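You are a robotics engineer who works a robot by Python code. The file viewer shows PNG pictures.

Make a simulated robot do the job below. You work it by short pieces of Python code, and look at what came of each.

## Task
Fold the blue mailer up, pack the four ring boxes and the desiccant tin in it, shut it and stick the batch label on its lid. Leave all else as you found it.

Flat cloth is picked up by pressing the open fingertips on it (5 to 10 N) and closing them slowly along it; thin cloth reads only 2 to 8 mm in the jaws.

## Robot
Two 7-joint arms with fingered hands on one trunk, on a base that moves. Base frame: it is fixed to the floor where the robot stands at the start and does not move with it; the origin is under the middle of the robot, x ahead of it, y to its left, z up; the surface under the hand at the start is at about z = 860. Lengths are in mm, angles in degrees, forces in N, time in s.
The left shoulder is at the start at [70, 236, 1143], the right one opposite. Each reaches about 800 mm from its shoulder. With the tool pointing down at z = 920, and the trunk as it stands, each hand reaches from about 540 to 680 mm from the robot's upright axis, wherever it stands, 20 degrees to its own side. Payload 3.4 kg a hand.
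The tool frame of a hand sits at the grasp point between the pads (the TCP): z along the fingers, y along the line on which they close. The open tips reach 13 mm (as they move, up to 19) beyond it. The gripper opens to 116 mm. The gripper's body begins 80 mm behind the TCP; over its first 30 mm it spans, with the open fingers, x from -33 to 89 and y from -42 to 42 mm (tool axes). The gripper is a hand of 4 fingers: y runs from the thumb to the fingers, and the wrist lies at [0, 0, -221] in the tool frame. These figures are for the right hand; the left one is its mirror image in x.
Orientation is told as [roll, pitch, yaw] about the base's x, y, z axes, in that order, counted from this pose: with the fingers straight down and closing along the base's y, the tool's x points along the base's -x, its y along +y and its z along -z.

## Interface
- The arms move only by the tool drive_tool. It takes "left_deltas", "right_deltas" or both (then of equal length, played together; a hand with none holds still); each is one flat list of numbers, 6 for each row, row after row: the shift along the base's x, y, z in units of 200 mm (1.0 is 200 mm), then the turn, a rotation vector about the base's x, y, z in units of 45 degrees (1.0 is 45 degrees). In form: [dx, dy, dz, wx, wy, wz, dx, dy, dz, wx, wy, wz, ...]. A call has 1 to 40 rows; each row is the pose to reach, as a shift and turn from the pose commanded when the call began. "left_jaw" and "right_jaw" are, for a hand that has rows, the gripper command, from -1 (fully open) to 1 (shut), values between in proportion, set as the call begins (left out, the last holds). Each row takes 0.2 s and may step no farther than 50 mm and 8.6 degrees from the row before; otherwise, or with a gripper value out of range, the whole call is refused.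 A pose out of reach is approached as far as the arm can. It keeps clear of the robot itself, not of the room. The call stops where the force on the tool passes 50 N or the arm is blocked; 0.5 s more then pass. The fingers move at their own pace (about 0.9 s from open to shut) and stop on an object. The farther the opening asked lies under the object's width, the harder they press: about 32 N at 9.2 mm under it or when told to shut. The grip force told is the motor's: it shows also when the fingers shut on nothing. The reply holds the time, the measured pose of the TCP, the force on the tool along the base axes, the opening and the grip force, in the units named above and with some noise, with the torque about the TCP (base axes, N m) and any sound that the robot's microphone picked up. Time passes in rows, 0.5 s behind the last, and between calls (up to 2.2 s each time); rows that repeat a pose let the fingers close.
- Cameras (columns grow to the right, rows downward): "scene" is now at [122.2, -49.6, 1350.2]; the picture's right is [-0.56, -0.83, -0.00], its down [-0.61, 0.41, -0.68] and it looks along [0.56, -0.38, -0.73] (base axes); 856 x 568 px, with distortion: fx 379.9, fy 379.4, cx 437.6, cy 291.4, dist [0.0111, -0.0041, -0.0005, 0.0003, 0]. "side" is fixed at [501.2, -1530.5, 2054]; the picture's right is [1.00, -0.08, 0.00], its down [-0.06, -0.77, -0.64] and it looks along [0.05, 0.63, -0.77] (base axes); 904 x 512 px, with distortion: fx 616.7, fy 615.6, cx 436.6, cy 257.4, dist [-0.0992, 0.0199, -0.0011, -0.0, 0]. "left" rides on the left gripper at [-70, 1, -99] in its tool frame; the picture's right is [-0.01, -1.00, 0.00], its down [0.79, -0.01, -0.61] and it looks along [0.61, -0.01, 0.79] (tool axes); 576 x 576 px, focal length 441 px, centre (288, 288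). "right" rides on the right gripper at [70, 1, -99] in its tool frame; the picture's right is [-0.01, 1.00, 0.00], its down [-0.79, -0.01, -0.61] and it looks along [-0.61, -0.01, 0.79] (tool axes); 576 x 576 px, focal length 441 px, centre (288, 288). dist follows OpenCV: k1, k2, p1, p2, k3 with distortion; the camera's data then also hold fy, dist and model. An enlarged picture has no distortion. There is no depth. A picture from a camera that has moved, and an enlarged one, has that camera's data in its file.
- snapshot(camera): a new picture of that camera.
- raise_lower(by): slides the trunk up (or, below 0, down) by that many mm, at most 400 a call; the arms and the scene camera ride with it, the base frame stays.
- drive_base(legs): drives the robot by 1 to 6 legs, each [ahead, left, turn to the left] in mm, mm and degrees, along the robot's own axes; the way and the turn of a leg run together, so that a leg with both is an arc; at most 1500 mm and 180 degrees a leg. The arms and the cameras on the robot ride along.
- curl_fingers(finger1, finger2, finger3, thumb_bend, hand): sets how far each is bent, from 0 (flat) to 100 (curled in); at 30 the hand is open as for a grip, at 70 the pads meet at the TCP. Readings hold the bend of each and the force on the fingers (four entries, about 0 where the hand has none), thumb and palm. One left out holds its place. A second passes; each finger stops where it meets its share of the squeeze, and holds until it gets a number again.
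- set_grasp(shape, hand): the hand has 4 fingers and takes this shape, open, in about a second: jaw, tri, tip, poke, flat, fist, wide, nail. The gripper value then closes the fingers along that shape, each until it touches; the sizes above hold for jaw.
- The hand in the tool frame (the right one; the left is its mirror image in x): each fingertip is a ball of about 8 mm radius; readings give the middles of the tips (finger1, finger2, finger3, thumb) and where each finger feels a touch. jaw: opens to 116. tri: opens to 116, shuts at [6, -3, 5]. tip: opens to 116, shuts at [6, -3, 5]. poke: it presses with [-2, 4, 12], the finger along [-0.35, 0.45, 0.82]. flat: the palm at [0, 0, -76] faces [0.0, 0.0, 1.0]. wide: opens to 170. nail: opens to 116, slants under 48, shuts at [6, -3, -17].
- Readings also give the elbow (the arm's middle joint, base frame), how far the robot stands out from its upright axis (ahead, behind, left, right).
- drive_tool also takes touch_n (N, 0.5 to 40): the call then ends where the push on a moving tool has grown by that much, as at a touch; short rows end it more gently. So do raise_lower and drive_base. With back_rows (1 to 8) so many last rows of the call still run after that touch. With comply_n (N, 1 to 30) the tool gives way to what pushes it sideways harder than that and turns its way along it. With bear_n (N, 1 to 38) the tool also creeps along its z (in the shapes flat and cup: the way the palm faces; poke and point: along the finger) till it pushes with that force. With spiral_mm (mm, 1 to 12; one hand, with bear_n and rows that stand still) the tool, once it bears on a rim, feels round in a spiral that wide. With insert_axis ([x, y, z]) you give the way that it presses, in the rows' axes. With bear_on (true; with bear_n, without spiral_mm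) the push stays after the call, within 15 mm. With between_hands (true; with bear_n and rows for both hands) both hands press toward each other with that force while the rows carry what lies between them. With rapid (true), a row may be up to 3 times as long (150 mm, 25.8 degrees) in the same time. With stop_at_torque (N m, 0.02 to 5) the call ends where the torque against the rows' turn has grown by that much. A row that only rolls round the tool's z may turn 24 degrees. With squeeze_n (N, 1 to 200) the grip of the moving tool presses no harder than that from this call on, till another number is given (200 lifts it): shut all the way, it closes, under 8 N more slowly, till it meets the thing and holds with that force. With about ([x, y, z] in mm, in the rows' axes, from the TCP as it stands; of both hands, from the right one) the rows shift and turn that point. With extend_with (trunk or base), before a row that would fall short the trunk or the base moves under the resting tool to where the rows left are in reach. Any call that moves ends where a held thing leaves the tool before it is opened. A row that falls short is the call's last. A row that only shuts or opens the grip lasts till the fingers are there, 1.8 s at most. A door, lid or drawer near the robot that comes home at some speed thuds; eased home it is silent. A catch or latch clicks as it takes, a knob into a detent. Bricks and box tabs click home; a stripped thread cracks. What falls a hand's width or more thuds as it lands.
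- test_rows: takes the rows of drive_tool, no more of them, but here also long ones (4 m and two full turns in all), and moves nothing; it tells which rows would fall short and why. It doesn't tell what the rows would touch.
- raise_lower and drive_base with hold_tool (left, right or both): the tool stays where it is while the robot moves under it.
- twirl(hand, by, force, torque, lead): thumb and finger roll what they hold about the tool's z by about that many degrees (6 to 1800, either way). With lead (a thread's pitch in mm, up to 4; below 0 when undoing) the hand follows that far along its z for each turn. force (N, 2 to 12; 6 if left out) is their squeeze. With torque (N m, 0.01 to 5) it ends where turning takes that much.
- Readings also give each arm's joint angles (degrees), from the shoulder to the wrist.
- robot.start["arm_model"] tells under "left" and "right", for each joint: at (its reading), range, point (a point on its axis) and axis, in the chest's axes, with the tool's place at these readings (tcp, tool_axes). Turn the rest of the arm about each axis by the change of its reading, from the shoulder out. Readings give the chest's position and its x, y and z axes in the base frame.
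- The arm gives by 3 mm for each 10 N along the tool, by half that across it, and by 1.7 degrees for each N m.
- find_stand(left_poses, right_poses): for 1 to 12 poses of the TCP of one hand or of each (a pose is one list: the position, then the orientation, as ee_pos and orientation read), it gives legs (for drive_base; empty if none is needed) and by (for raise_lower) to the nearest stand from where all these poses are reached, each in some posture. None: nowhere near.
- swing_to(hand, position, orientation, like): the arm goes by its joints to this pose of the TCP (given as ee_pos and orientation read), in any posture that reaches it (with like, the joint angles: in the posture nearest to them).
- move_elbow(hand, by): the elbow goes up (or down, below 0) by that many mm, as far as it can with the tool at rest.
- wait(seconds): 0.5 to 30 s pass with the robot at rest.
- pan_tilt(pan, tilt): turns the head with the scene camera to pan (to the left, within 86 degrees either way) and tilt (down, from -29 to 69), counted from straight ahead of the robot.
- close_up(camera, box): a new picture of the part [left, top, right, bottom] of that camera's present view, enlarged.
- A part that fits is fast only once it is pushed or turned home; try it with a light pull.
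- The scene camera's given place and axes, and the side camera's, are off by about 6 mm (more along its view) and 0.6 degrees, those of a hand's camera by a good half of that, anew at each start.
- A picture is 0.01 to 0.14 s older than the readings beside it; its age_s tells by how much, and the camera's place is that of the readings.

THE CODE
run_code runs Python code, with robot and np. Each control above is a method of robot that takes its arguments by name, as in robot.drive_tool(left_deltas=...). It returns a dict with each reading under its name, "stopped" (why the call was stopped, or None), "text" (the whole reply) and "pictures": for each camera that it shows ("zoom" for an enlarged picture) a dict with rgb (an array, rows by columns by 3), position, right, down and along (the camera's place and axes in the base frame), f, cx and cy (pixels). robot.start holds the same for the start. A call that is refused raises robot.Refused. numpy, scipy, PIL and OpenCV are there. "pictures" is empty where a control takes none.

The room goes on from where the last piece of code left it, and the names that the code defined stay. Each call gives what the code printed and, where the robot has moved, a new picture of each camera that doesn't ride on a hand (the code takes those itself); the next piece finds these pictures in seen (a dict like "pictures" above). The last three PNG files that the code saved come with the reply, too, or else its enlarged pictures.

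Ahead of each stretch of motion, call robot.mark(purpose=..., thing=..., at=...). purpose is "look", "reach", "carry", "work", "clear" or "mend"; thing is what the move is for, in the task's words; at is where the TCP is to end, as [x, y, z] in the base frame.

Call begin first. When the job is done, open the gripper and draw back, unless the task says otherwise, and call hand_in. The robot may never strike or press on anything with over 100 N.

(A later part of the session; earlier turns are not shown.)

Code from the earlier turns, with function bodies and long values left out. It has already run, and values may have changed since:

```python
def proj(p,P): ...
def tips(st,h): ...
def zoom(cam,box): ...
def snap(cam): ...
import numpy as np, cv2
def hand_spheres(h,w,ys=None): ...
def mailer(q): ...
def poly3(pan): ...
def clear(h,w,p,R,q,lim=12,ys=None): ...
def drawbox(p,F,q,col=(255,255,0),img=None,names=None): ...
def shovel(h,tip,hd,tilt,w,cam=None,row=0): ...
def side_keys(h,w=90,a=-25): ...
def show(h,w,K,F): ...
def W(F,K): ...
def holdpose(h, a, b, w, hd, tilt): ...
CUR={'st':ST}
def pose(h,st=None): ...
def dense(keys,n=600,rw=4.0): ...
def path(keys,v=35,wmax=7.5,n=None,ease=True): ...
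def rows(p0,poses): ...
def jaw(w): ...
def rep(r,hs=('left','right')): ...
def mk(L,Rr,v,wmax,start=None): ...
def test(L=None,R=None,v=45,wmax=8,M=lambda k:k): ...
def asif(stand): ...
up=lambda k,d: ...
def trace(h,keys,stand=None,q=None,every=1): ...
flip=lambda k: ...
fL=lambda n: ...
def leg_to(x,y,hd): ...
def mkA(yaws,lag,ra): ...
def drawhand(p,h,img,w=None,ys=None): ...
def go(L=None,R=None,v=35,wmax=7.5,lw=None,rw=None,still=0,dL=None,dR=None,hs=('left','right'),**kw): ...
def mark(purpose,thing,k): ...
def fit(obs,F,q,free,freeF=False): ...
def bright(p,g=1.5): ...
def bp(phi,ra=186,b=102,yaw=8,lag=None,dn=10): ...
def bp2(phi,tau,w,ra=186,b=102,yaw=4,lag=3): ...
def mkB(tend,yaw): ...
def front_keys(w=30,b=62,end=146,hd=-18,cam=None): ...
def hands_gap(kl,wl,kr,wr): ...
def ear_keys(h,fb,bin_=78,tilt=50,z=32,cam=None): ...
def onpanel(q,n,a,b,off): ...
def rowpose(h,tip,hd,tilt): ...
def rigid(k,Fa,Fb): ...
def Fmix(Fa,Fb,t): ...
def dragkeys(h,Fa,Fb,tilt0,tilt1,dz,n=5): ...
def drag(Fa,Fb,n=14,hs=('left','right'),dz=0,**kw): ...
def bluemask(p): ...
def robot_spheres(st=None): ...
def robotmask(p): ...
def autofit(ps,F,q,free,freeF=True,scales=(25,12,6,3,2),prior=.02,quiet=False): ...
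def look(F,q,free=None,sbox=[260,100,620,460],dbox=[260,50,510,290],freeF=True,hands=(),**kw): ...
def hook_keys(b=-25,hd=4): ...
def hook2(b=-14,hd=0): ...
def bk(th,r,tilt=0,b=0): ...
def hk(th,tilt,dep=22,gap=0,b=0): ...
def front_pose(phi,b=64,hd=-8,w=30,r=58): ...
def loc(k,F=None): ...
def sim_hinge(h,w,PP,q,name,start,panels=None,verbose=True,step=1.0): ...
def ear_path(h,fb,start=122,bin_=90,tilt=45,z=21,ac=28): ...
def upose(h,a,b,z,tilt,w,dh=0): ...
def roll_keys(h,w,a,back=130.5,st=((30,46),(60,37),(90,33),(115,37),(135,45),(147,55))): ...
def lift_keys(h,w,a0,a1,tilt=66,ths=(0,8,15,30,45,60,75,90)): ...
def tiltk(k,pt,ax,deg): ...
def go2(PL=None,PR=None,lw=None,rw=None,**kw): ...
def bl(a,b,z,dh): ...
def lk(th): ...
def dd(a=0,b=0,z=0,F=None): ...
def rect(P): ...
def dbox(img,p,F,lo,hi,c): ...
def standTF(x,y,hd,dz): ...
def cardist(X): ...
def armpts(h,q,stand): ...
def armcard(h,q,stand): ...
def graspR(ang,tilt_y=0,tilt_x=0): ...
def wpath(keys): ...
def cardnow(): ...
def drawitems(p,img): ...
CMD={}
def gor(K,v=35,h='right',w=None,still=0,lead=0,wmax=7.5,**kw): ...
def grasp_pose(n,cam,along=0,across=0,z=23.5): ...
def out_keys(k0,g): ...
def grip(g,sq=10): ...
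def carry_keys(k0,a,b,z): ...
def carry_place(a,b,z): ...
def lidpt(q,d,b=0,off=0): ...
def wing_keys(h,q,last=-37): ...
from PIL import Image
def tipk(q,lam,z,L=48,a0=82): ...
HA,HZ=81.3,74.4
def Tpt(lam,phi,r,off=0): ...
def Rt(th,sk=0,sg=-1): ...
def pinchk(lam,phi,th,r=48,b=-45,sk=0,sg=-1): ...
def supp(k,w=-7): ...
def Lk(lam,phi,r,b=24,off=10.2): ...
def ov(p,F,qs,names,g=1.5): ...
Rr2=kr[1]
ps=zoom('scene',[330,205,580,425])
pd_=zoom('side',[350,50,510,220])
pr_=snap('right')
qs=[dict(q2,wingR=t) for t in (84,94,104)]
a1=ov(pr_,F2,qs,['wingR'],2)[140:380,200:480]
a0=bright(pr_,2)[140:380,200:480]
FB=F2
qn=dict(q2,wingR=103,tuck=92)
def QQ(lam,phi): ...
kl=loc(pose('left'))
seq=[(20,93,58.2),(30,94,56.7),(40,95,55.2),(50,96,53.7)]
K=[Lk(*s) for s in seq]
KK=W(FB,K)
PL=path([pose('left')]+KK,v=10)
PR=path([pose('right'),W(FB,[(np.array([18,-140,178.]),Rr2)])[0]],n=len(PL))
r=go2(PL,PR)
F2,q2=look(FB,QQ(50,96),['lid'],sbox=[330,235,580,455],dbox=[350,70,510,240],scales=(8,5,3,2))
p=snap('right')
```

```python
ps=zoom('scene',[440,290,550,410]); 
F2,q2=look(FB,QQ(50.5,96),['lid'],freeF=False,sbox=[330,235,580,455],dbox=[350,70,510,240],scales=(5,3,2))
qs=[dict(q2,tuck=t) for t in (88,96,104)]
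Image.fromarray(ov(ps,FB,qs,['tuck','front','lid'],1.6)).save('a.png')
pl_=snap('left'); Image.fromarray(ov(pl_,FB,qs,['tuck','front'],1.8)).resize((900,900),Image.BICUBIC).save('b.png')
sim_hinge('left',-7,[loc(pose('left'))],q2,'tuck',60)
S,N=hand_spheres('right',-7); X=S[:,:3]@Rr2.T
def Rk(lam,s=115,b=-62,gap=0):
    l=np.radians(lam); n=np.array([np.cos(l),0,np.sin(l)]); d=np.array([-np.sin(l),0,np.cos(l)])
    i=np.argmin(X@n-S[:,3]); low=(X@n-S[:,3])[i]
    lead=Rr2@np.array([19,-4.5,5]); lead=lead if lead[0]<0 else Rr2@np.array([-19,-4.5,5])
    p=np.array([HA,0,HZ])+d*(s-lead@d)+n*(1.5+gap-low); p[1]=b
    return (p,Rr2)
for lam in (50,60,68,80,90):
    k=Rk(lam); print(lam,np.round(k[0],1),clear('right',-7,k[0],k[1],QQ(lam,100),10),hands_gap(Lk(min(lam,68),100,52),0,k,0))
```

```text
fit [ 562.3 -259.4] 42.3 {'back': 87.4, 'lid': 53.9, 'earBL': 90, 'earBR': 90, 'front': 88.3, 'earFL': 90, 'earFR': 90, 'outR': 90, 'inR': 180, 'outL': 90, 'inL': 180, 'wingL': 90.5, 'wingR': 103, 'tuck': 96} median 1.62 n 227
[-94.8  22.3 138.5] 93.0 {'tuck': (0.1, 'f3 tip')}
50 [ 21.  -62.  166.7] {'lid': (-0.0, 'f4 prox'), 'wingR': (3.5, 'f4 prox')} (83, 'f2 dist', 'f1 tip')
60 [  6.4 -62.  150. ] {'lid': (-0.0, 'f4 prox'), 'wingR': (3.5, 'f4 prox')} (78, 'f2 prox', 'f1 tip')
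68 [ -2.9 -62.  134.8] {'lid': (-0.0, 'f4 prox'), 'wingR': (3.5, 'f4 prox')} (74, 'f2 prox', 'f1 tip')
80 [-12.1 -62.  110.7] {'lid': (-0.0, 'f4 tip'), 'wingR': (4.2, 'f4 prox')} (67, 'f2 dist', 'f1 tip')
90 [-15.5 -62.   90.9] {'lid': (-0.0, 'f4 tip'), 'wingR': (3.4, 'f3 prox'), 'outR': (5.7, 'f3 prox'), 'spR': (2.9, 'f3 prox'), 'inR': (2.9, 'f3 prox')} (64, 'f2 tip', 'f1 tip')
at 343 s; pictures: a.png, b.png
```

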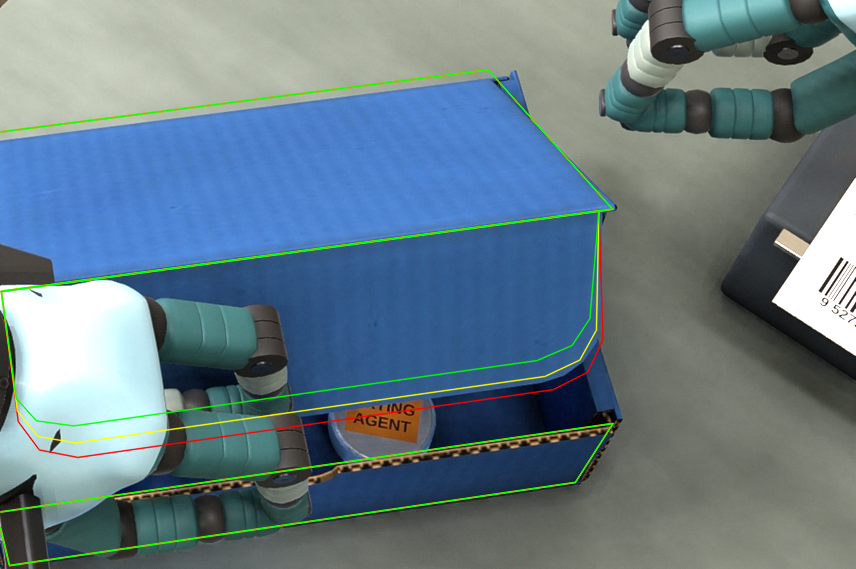

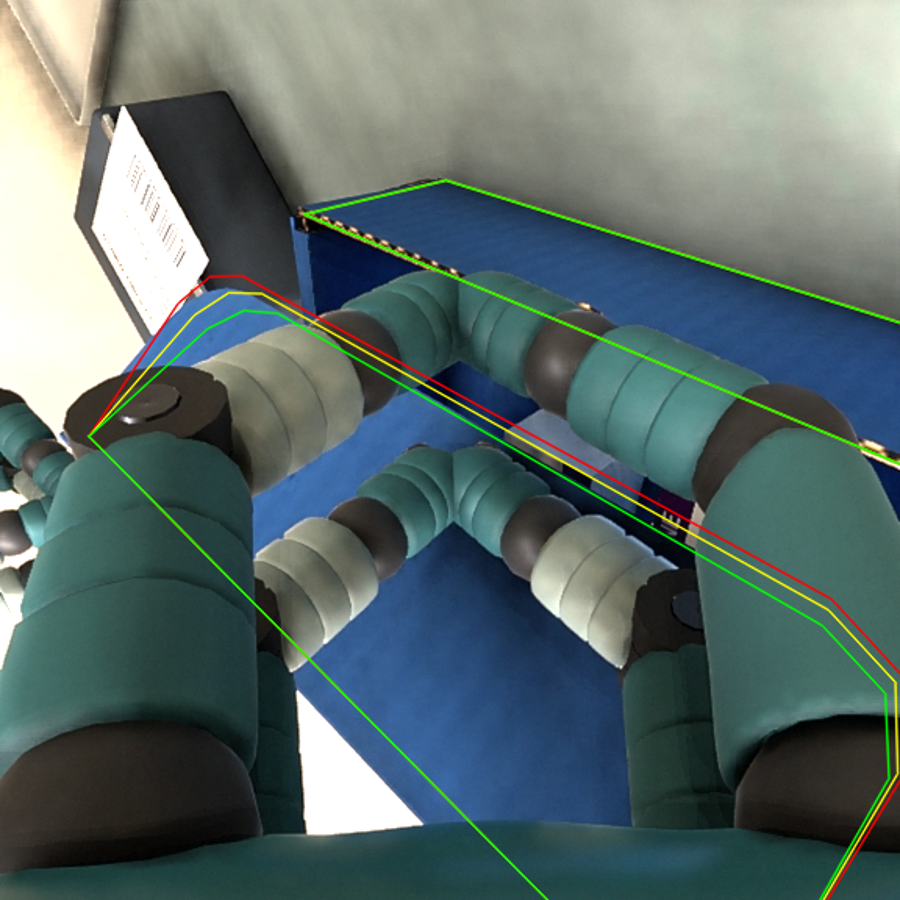

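```python
F2,q2=look(FB,dict(QQ(50.5,94),back=90,lid=49.5),['lid','back'],freeF=False,sbox=[330,235,580,455],dbox=[350,70,510,240],scales=(5,3,2))
print(lidpt(q2,0),lidpt(q2,151.6))
KL=W(FB,[Lk(55,98,53),Lk(60,101,52)])
KR=W(FB,[up(Rk(53,b=-105),12),Rk(60,b=-52,gap=4)])
PL=path([pose('left')]+KL,n=6)
PR=path([pose('right')]+KR,n=8)
mark('work','blue mailer: shut the lid',KL[-1])
r=go2(PL,PR)
print(loc(pose('left'))[0],Lk(60,101,52)[0],loc(pose('right'))[0],Rk(60,b=-52,gap=4)[0],FB.R.T@r['left_contact_force'])
F3,q3=look(FB,dict(q2,lid=q2['lid']+9,tuck=100),['lid','back'],freeF=False,sbox=[440,290,550,410],dbox=[350,70,510,240],scales=(5,3,2))
print(lidpt(q3,0),lidpt(q3,151.6),np.round(poly3(mailer(q3)['tuck'])))
p=snap('left'); Image.fromarray(np.asarray(drawbox(p,F3,q3,img=bright(p),names=['tuck','front']))).resize((900,900),Image.BICUBIC).save('c.png')
```

```text
fit [ 562.3 -259.4] 42.3 {'back': 90.7, 'lid': 49.1, 'earBL': 90, 'earBR': 90, 'front': 88.3, 'earFL': 90, 'earFR': 90, 'outR': 90, 'inR': 180, 'outL': 90, 'inL': 180, 'wingL': 90.5, 'wingR': 103, 'tuck': 94} median 0.77 n 240
[77.1  0.  74.5] [-38.7   0.  172.3]
rows 8
t 344.8 stopped: None
  left [475.9, -304.3, 970.9] [44.8, 0.1, -137.7] F [-1.3, -2.2, 3.1] T [0.09, 0.0, 0.04] w 0.8 g 32.1 ff [0.1, 0.0, 2.4, 0.0, 0.0, 0.0] q [17, 37, -61, 108, 52, -42, -28]
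  right [602.3, -292.8, 1011.8] [44.4, -0.9, 28.2] F [-0.1, 0.3, 0.1] T [0.0, 0.02, 0.0] w 0.8 g 32.2 ff [0.0, 0.0, 0.0, 0.0, 0.0, 0.0] q [44, 43, -68, 88, -82, 51, 114]
  > left_touch: [-, -, [25.9, -15.3, -9.7], -]
  > left joints allow a turn about the tool's z of: [290.0, -230.0]
  > right joints allow a turn about the tool's z of: [60.0, -280.0]
  > stops so far: 1, the hardest at 53 N
[-94.1  25.  110.6] [-95.6  24.  111.1] [  7.1 -51.6 151.5] [  8.4 -52.  153.4] [-2.4 -0.8  3.1]
fit [ 562.3 -259.4] 42.3 {'back': 91.8, 'lid': 56.4, 'earBL': 90, 'earBR': 90, 'front': 88.3, 'earFL': 90, 'earFR': 90, 'outR': 90, 'inR': 180, 'outL': 90, 'inL': 180, 'wingL': 90.5, 'wingR': 103, 'tuck': 100} median 0.49 n 102
[75.7  0.  74.5] [-53.2   0.  154.3] [[ -53. -105.  154.]
 [ -53.  105.  154.]
 [ -71.  105.  108.]
 [ -76.   99.   97.]
 [ -78.   86.   93.]
 [ -78.  -86.   93.]
 [ -76.  -99.   97.]
 [ -71. -105.  108.]]
at 345 s; pictures: scene, side, a.png, b.png, c.png
```

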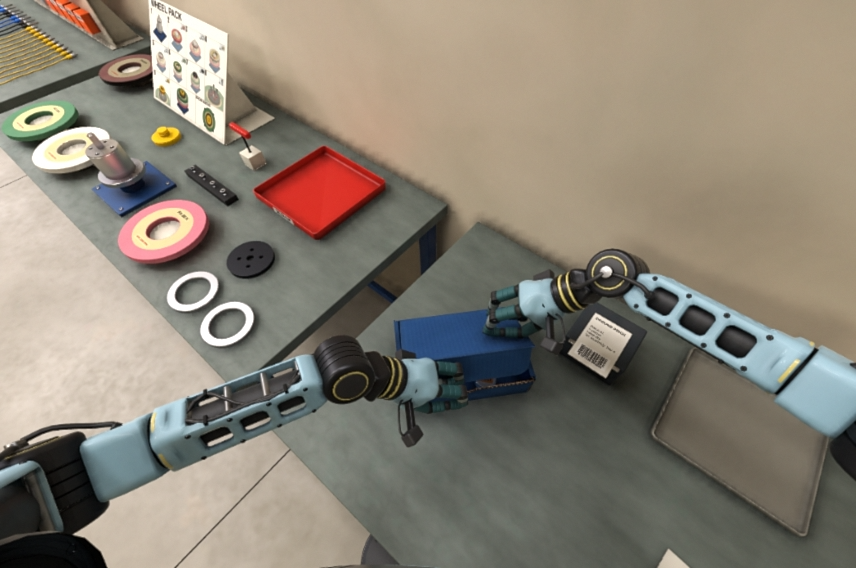

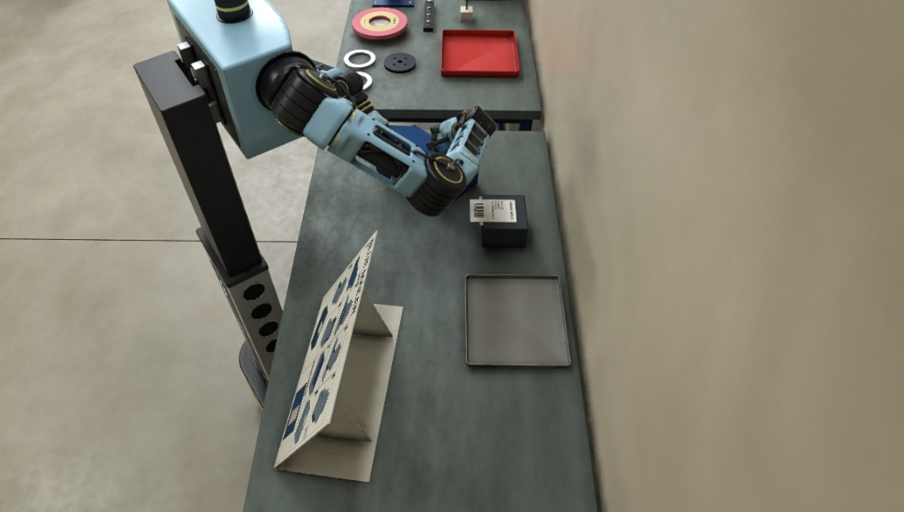

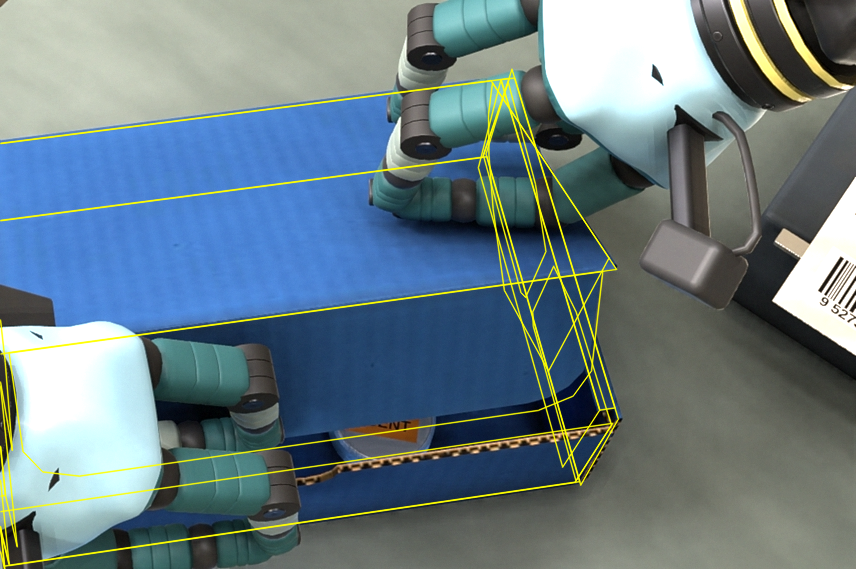

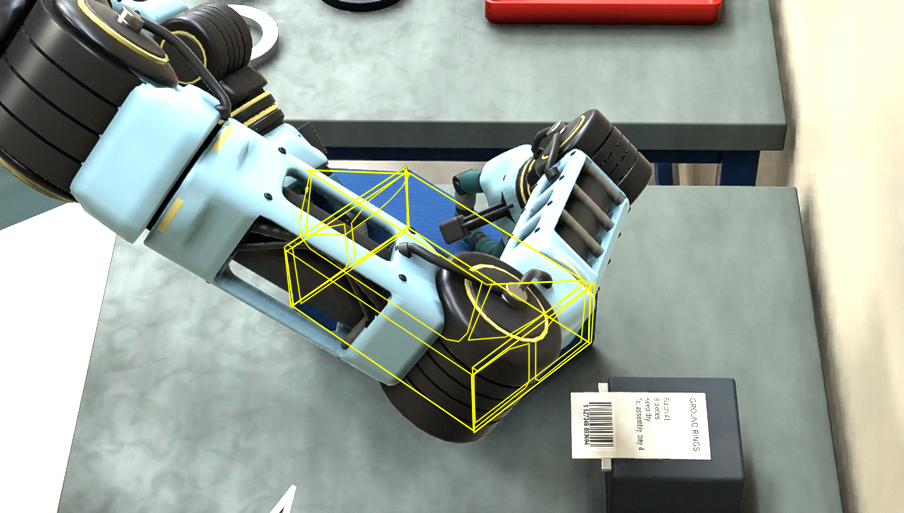

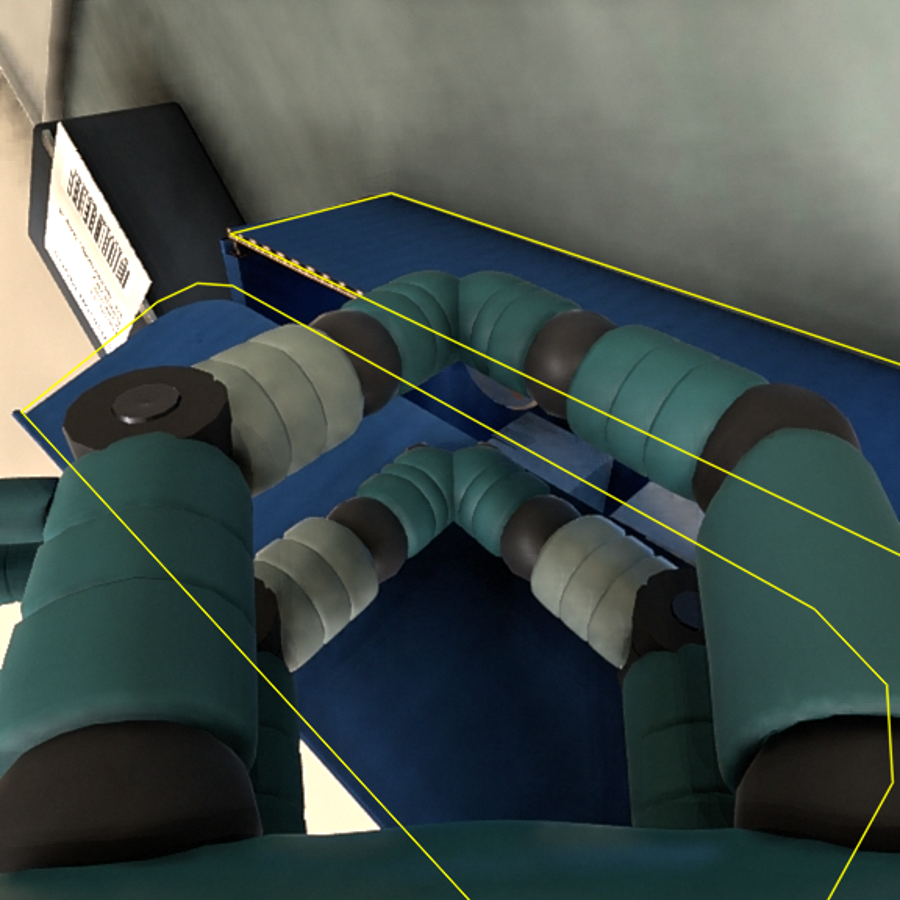

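```python
from scipy.optimize import least_squares
ps=zoom('scene',[440,290,550,410]); pl_=snap('left')
def line_fit(obs,x0):
    def f(x):
        o=[]
        for p,uv in obs:
            A=np.ravel(proj(p,FB.w(np.array([x[0],-80,x[1]])))); B=np.ravel(proj(p,FB.w(np.array([x[0],20,x[1]]))))
            d=(B-A)/np.linalg.norm(B-A); e=np.array(uv)-A; o.append(d[0]*e[1]-d[1]*e[0])
        return o
    s=least_squares(f,x0); return np.round(s.x,1),np.round(s.fun,1)
k=576/900
print('tip',line_fit([(ps,(430,416)),(ps,(530,403)),(pl_,(400*k,397*k)),(pl_,(485*k,440*k)),(pl_,(278*k,322*k))],[-72,90]))
print('wall',line_fit([(ps,(430,455)),(ps,(560,437)),(pl_,(240*k,238*k)),(pl_,(350*k,291*k))],[-80,74]))
Image.fromarray(bright(ps,1.8)[370:490,330:630]).resize((1200,480),Image.BICUBIC).save('a.png')
Image.fromarray(bright(pl_,2.2)[130:310,130:360]).resize((1150,900),Image.BICUBIC).save('b.png')
print([np.round(FB.l(t),1) for t in tips(CUR['st'],'left')])
```

```text
tip (array([-75.1,  94.2]), array([ 0.6, -0.6,  2. , -1.2, -0.8]))
wall (array([-84.4,  79.1]), array([ 0.4, -0.4, -0.1,  0.1]))
[array([-113. ,   19.5,  113.6]), array([-75.5,  18. , 112.9]), array([-75.6,  23.6, 106. ]), array([-113.3,   26.3,  107.6])]
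at 345 s; pictures: a.png, b.png
```

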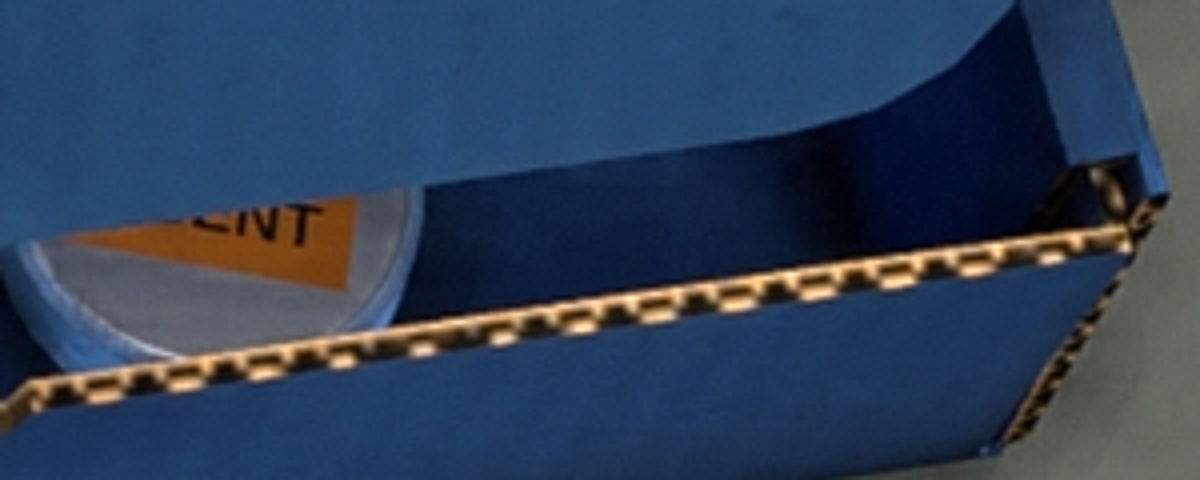

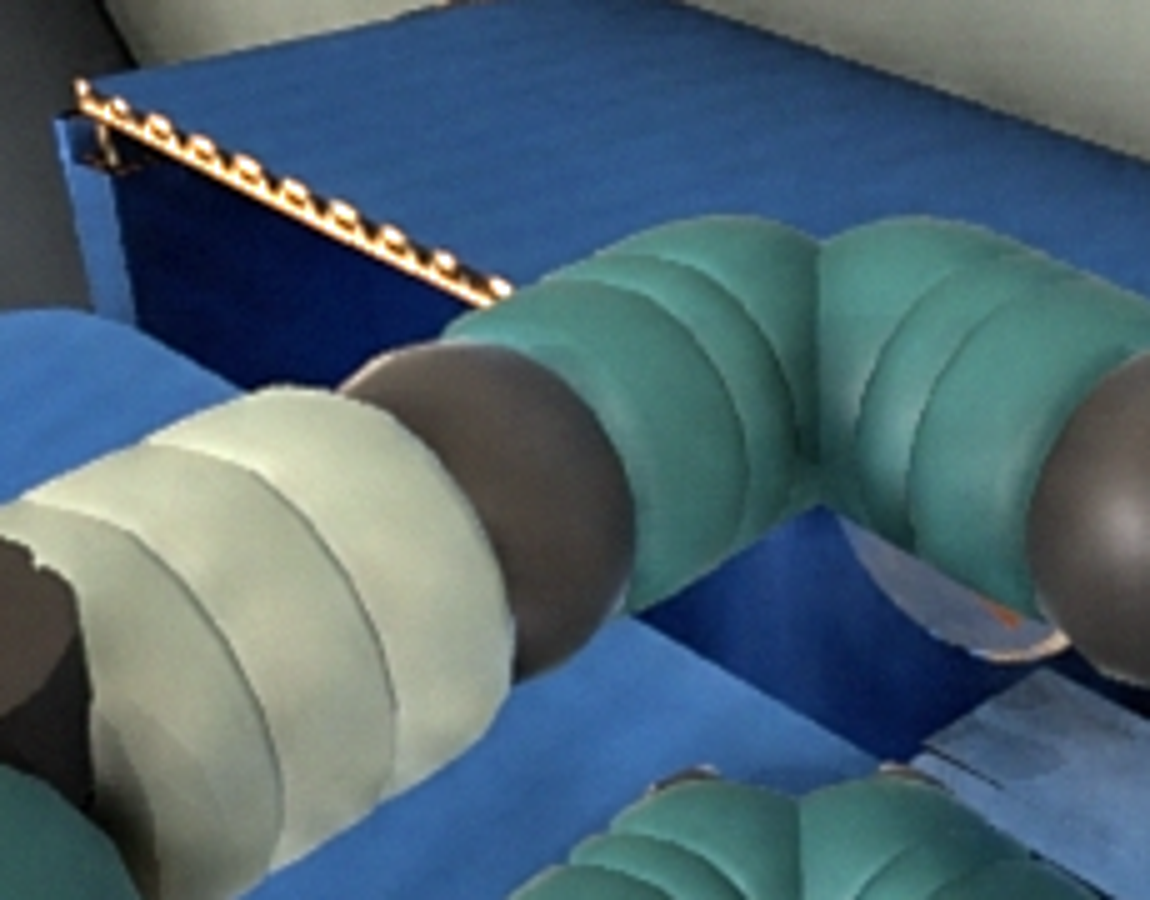

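```python
HA=76.5; qn=dict(q3,tuck=105)
print(Rk(58.2,b=-52)[0],loc(pose('right'))[0])
kl=loc(pose('left'))
KL=W(FB,[(kl[0]+np.array(d),kl[1]) for d in ((-1,0,-5),(-2.3,0,-10),(-3.8,0,-14))])
kr=loc(pose('right'))
KR=W(FB,[(Rk(l,b=-52)[0],kr[1]) for l in (60.5,64.5,68.5)])
PL=path([pose('left')]+KL,n=5); PR=path([pose('right')]+KR,n=5)
mark('work','blue mailer: shut the lid',KR[-1])
r=go2(PL,PR)
print(loc(pose('left'))[0],loc(pose('right'))[0],Rk(68.5,b=-52)[0],FB.R.T@r['left_contact_force'],FB.R.T@r['right_contact_force'])
F3,q3=look(FB,dict(qn,lid=qn['lid']+10,tuck=103),['lid','back'],freeF=False,sbox=[440,290,550,410],dbox=[350,70,510,240],scales=(5,3,2))
print(lidpt(q3,0),lidpt(q3,151.6))
ps=zoom('scene',[440,290,550,410]); Image.fromarray(bright(ps,1.8)).save('b.png')
p=snap('left'); Image.fromarray(bright(p,2)).resize((900,900),Image.BICUBIC).save('c.png')
```

```text
[  4.  -52.  153.2] [  7.1 -51.6 151.5]
rows 5
t 346.3 stopped: None
  left [472.2, -307.0, 955.7] [44.8, -0.1, -137.6] F [-3.0, -3.3, -1.3] T [-0.06, 0.0, 0.1] w 0.8 g 31.7 ff [0.0, 0.0, 3.0, 0.0, 0.1, 0.0] q [17, 36, -62, 106, 52, -40, -30]
  right [593.8, -304.7, 995.1] [44.1, -0.9, 28.2] F [1.3, 2.0, 2.1] T [-0.13, -0.07, 0.11] w 0.8 g 31.9 ff [0.0, 0.1, 0.0, 0.0, 3.4, 0.1] q [41, 45, -68, 89, -82, 49, 113]
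  > left_touch: [-, -, [26.3, -15.2, -9.7], -]
  > right_touch: [-, -, -, [21.7, -43.2, -30.1]]
  > left joints allow a turn about the tool's z of: [300.0, -230.0]
  > right joints allow a turn about the tool's z of: [60.0, -280.0]
  > stops so far: 1, the hardest at 53 N
[-98.7  25.5  95.4] [ -7.2 -54.7 134.8] [ -8.2 -52.  133.8] [-4.4 -0.4 -1.3] [2.3 0.6 2.1]
fit [ 562.3 -259.4] 42.3 {'back': 91.6, 'lid': 65.2, 'earBL': 90, 'earBR': 90, 'front': 88.3, 'earFL': 90, 'earFR': 90, 'outR': 90, 'inR': 180, 'outL': 90, 'inL': 180, 'wingL': 90.5, 'wingR': 103, 'tuck': 103} median 0.61 n 132
[76.   0.  74.5] [-63.3   0.  134.2]
at 346 s; pictures: scene, side, a.png, b.png, c.png
```

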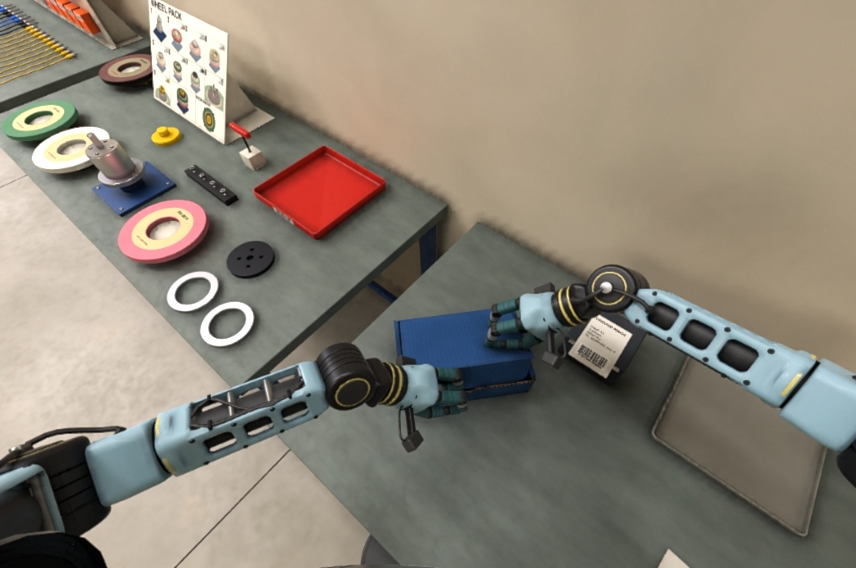

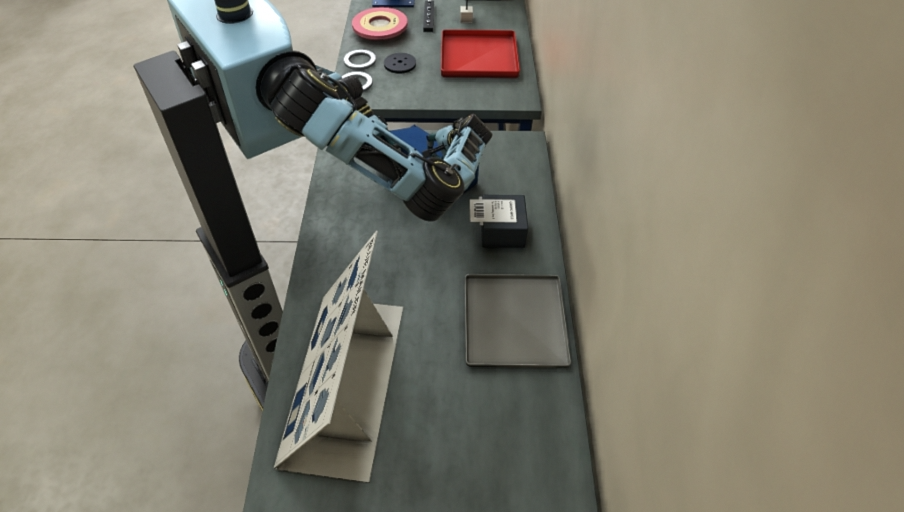

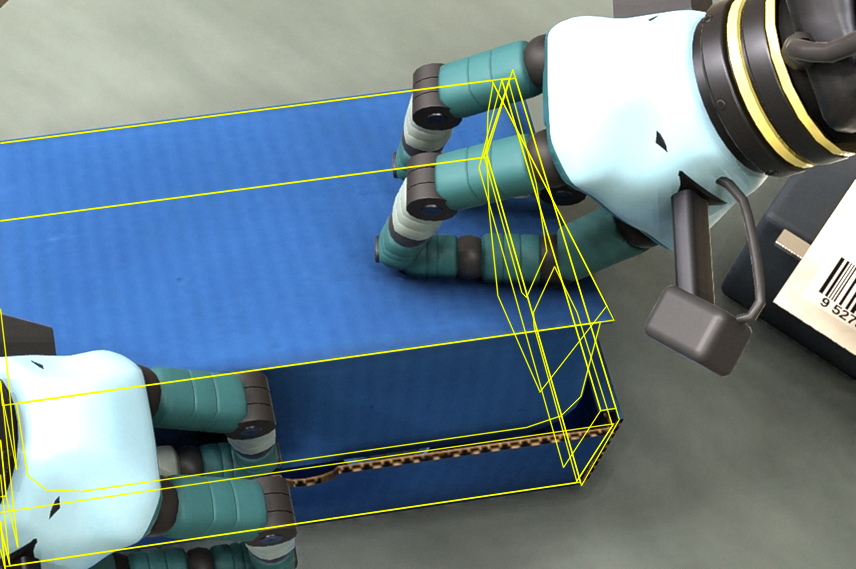

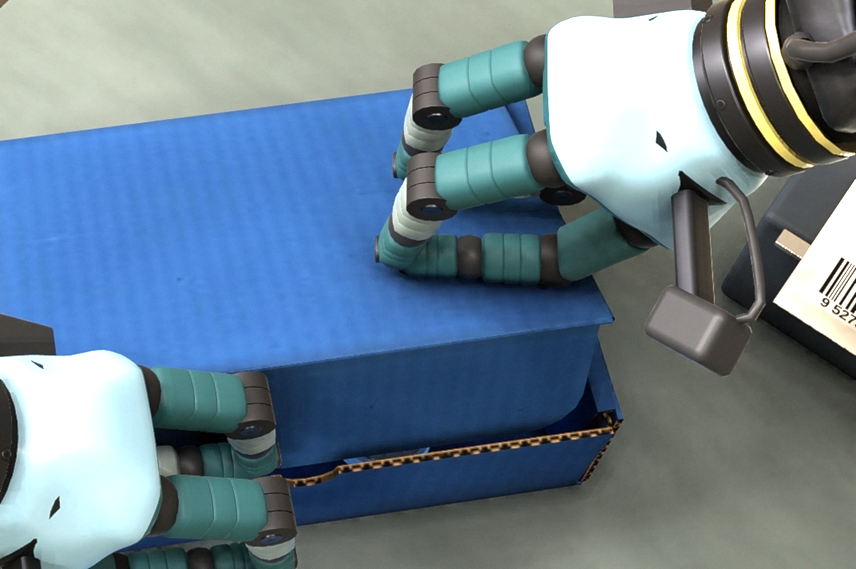

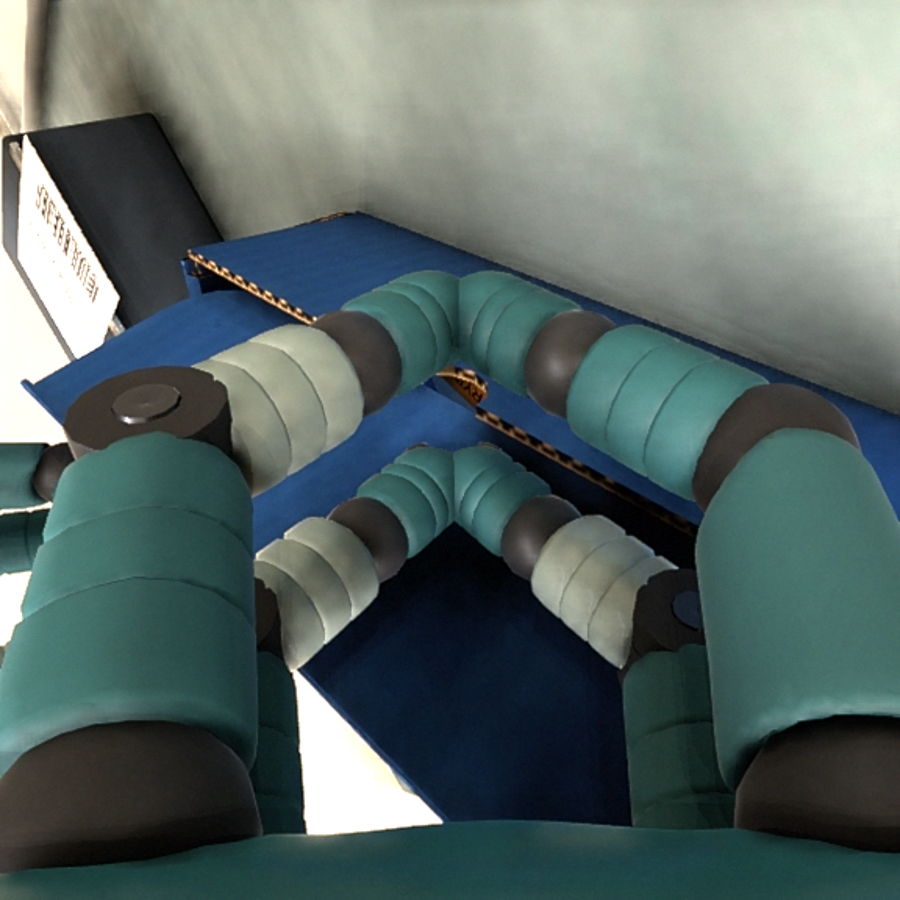

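```python
HA=77; qn=dict(q3)
kl=loc(pose('left')); kr=loc(pose('right'))
KL=W(FB,[(kl[0]+np.array(d),kl[1]) for d in ((-1,0,0),(-8,0,2),(-20,8,14),(-22,25,40))])
PL=[pose('left')]*2+path([pose('left')]+KL,n=8)
KR=W(FB,[(Rk(l,b=-53)[0],kr[1]) for l in (73,79,84,88.5)])
PR=path([pose('right')]+KR,n=10)
mark('work','blue mailer: press the lid shut',KR[-1])
r=go2(PL,PR)
print(loc(pose('left'))[0],loc(pose('right'))[0],Rk(88.5,b=-53)[0],FB.R.T@r['left_contact_force'],FB.R.T@r['right_contact_force'])
F3,q3=look(FB,dict(qn,lid=87,tuck=90),['lid','back'],freeF=False,sbox=[375,280,565,420],dbox=[350,70,510,240],scales=(5,3,2))
print(lidpt(q3,0),lidpt(q3,151.6))
ps=zoom('scene',[375,280,565,420]); Image.fromarray(bright(ps,1.6)).save('b.png')
p=snap('left'); Image.fromarray(bright(p,2)).resize((900,900),Image.BICUBIC).save('c.png')
```

```text
rows 10
t 348.7 stopped: None
  left [440.6, -302.5, 997.0] [44.8, 0.0, -137.7] F [-0.8, -1.0, 0.2] T [-0.02, 0.01, 0.01] w 0.8 g 32.2 ff [0.0, 0.1, 0.0, 0.0, 0.0, 0.0] q [14, 44, -60, 119, 50, -44, -24]
  right [582.3, -309.8, 954.5] [44.4, -0.9, 28.2] F [0.6, 1.0, 2.4] T [-0.02, -0.06, 0.0] w 0.8 g 31.8 ff [0.0, 0.0, 0.1, 0.0, 0.0, 0.1] q [37, 42, -69, 85, -82, 45, 107]
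  > left joints allow a turn about the tool's z of: [280.0, -240.0]
  > right joints allow a turn about the tool's z of: [70.0, -280.0]
  > stops so far: 1, the hardest at 53 N
[-119.    50.1  136.7] [-19.1 -50.7  94.2] [-19.5 -53.   93.9] [-1.3 -0.2  0.2] [1.1 0.3 2.4]
fit [ 562.3 -259.4] 42.3 {'back': 90.2, 'lid': 127.0, 'earBL': 90, 'earBR': 90, 'front': 88.3, 'earFL': 90, 'earFR': 90, 'outR': 90, 'inR': 180, 'outL': 90, 'inL': 180, 'wingL': 90.5, 'wingR': 103, 'tuck': 90} median 0.62 n 187
[77.7  0.  74.5] [-43.    0.  -17.2]
at 349 s; pictures: scene, side, a.png, b.png, c.png
```

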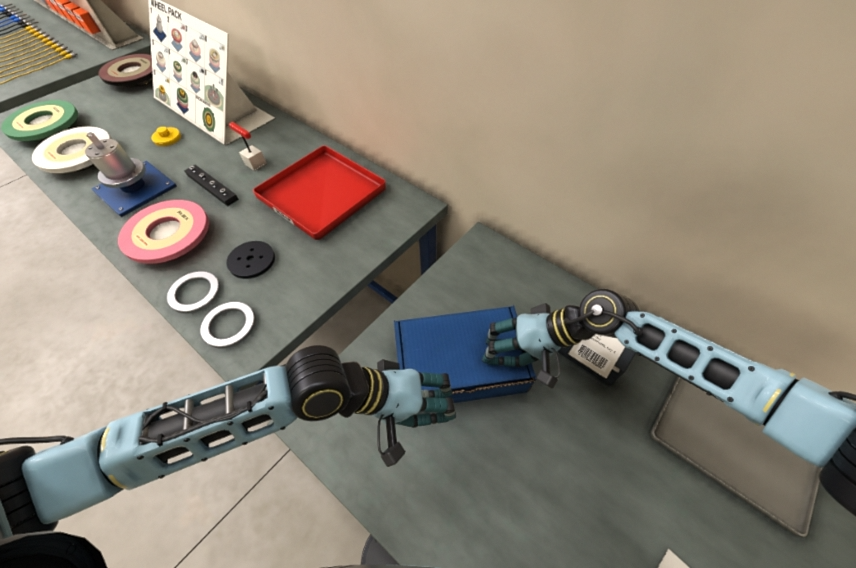

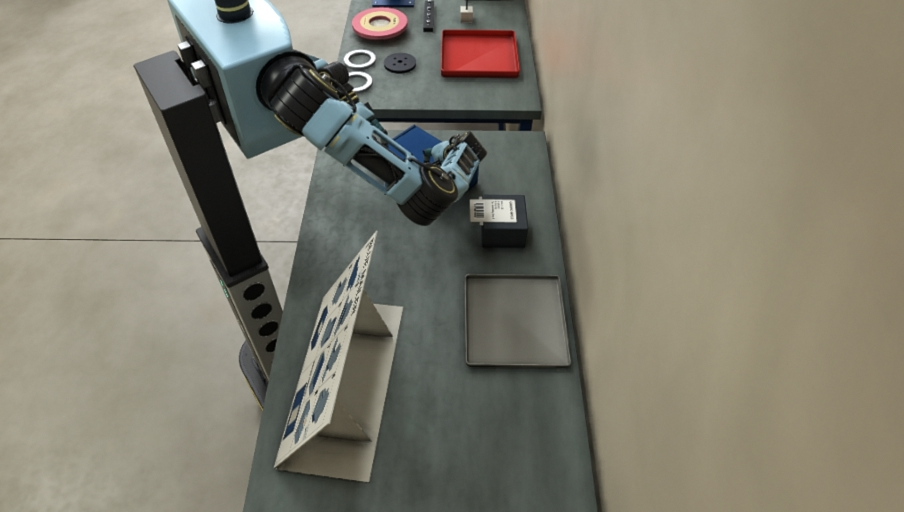

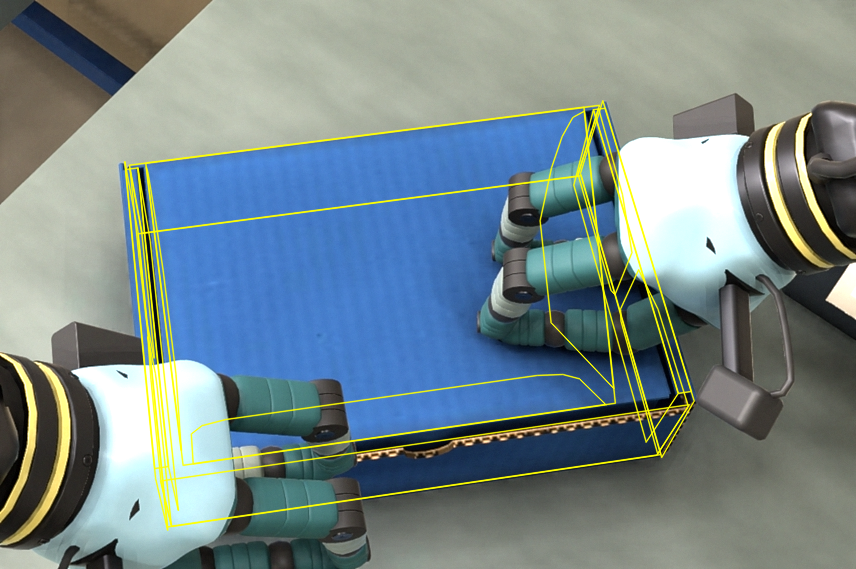

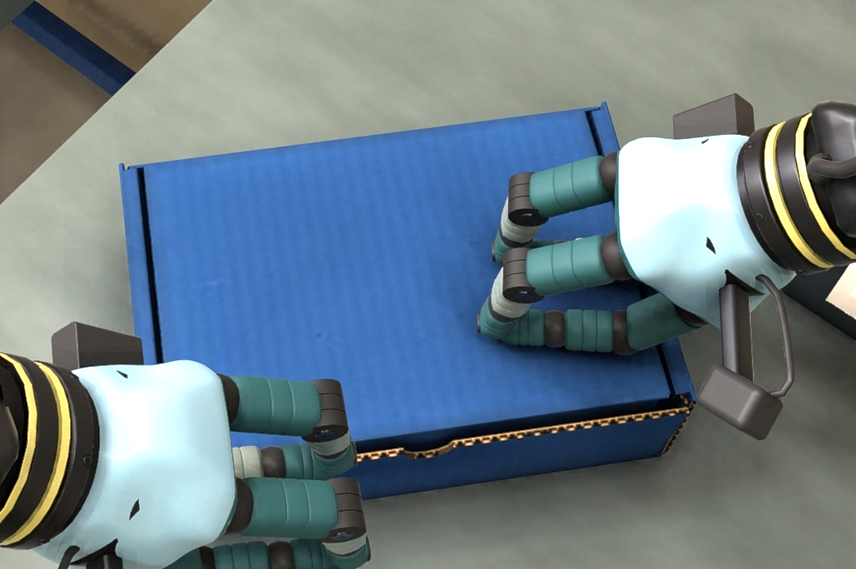

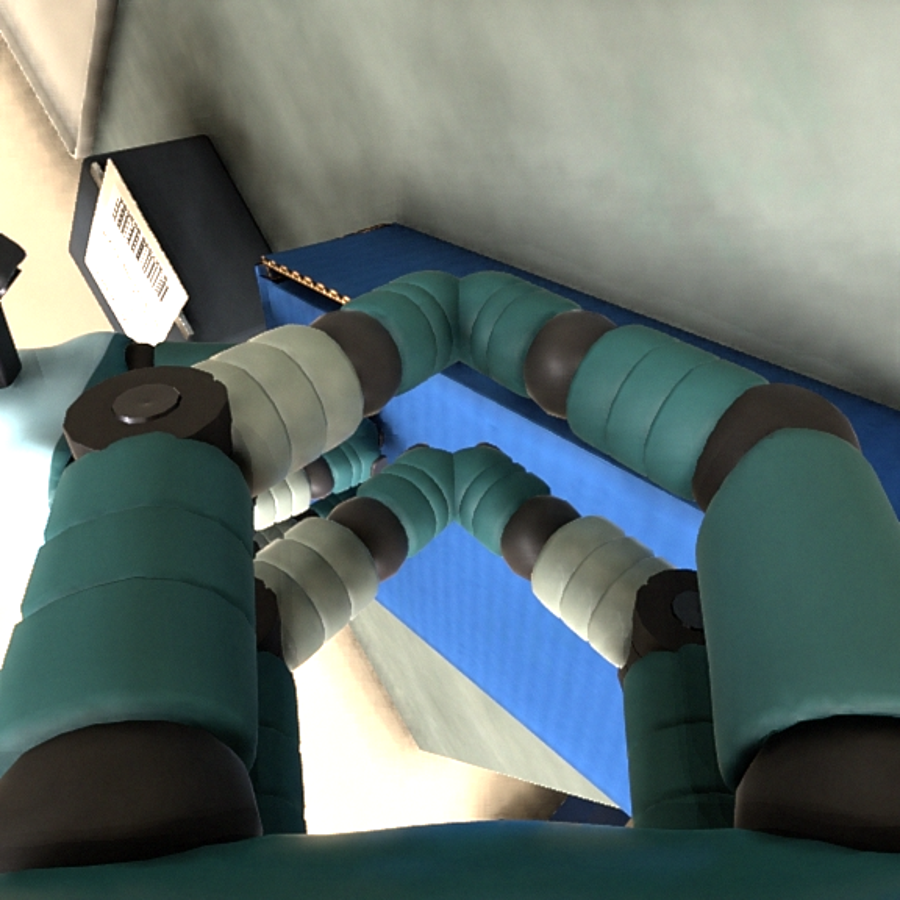

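```python
pr=pose('right')
PR=[up(pr,-d) for d in (2,4,6,8,10)]
mark('work','blue mailer: press the lid home',PR[-1])
r=go2(None,PR,touch_n=7)
print(r['text'][:600])
print(loc(pose('right'))[0],FB.R.T@r['right_contact_force'])
ps=zoom('scene',[375,280,565,420]); Image.fromarray(bright(ps,1.6)).save('a.png')
p=zoom('left',[120,120,300,300]); Image.fromarray(bright(p,2)).save('b.png')
p=snap('right'); Image.fromarray(bright(p,1.5)).save('c.png')
```

```text
rows 5
t 350.3 stopped: stopped in row 5 (right hand): the force on the tool changed by as much as was asked; the commanded pose now lies on the row's line, as far along as the tool got
  left [441.0, -302.7, 997.1] [44.8, 0.0, -137.8] F [0.0, -0.8, -0.2] T [0.01, 0.0, 0.02] w 0.8 g 32.2 ff [0.0, 0.0, 0.0, 0.0, 0.1, 0.0] q [14, 44, -60, 119, 50, -44, -24]
  right [580.7, -311.4, 949.8] [44.4, -1.1, 28.1] F [0.0, -0.3, 2.7] T [0.0, -0.02, 0.0] w 0.7 g 32.7 ff [0.0, 0.1, 0.0, 0.1, 0.0, 0.0] q [37, 42, -69, 84, -82, 45, 107]
  > right joints allow a turn about the tool's z of: [70.0, -280.0]
  > stops so far: 1, the hardest at 53 N
  > stopped in row 5 (right hand): the force on the tool changed by as much as was asked; the commanded pose now lies on the row's line, as far along as the tool got
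clock: 350.3
left_ee_pos: [441.0, -302.7, 997.1]
left_orientation: [44.8, 0.0, -137.8]
left_contact_force: [0.0, -0.8, -0.2]
left_torque: [0.01, 0.0, 0.02]
left_width: 0.8
left_grasp_force: 32.2
left_shape: jaw
left_bend: [71.0, 71.0, 73.0, 75.0]
left_finger forces: [0.0, 0.0, 0.0, 0.0, 0.1, 0.0]
left_fingertips: [[-18.9, 6.0, 1.7], [18.6, 6.6, 3.3], [18.5, -2.3, 4.2], [-19.2, -3.0, 1.2]]
left_joint angles: [13.7, 44.4, -59.6, 119.0, 49.8, -43.5, -23.8]
left_elbow: [68.2, -40.9, 1201.5]
right_ee_pos: [580.7, -311.4, 949.8]
right_orientation: [44.4, -1.1, 28.1]
right_contact_force: [0.0, -0.3, 
[-21.4 -50.8  89.5] [-0.2 -0.2  2.7]
at 350 s; pictures: scene, side, a.png, b.png, c.png
```

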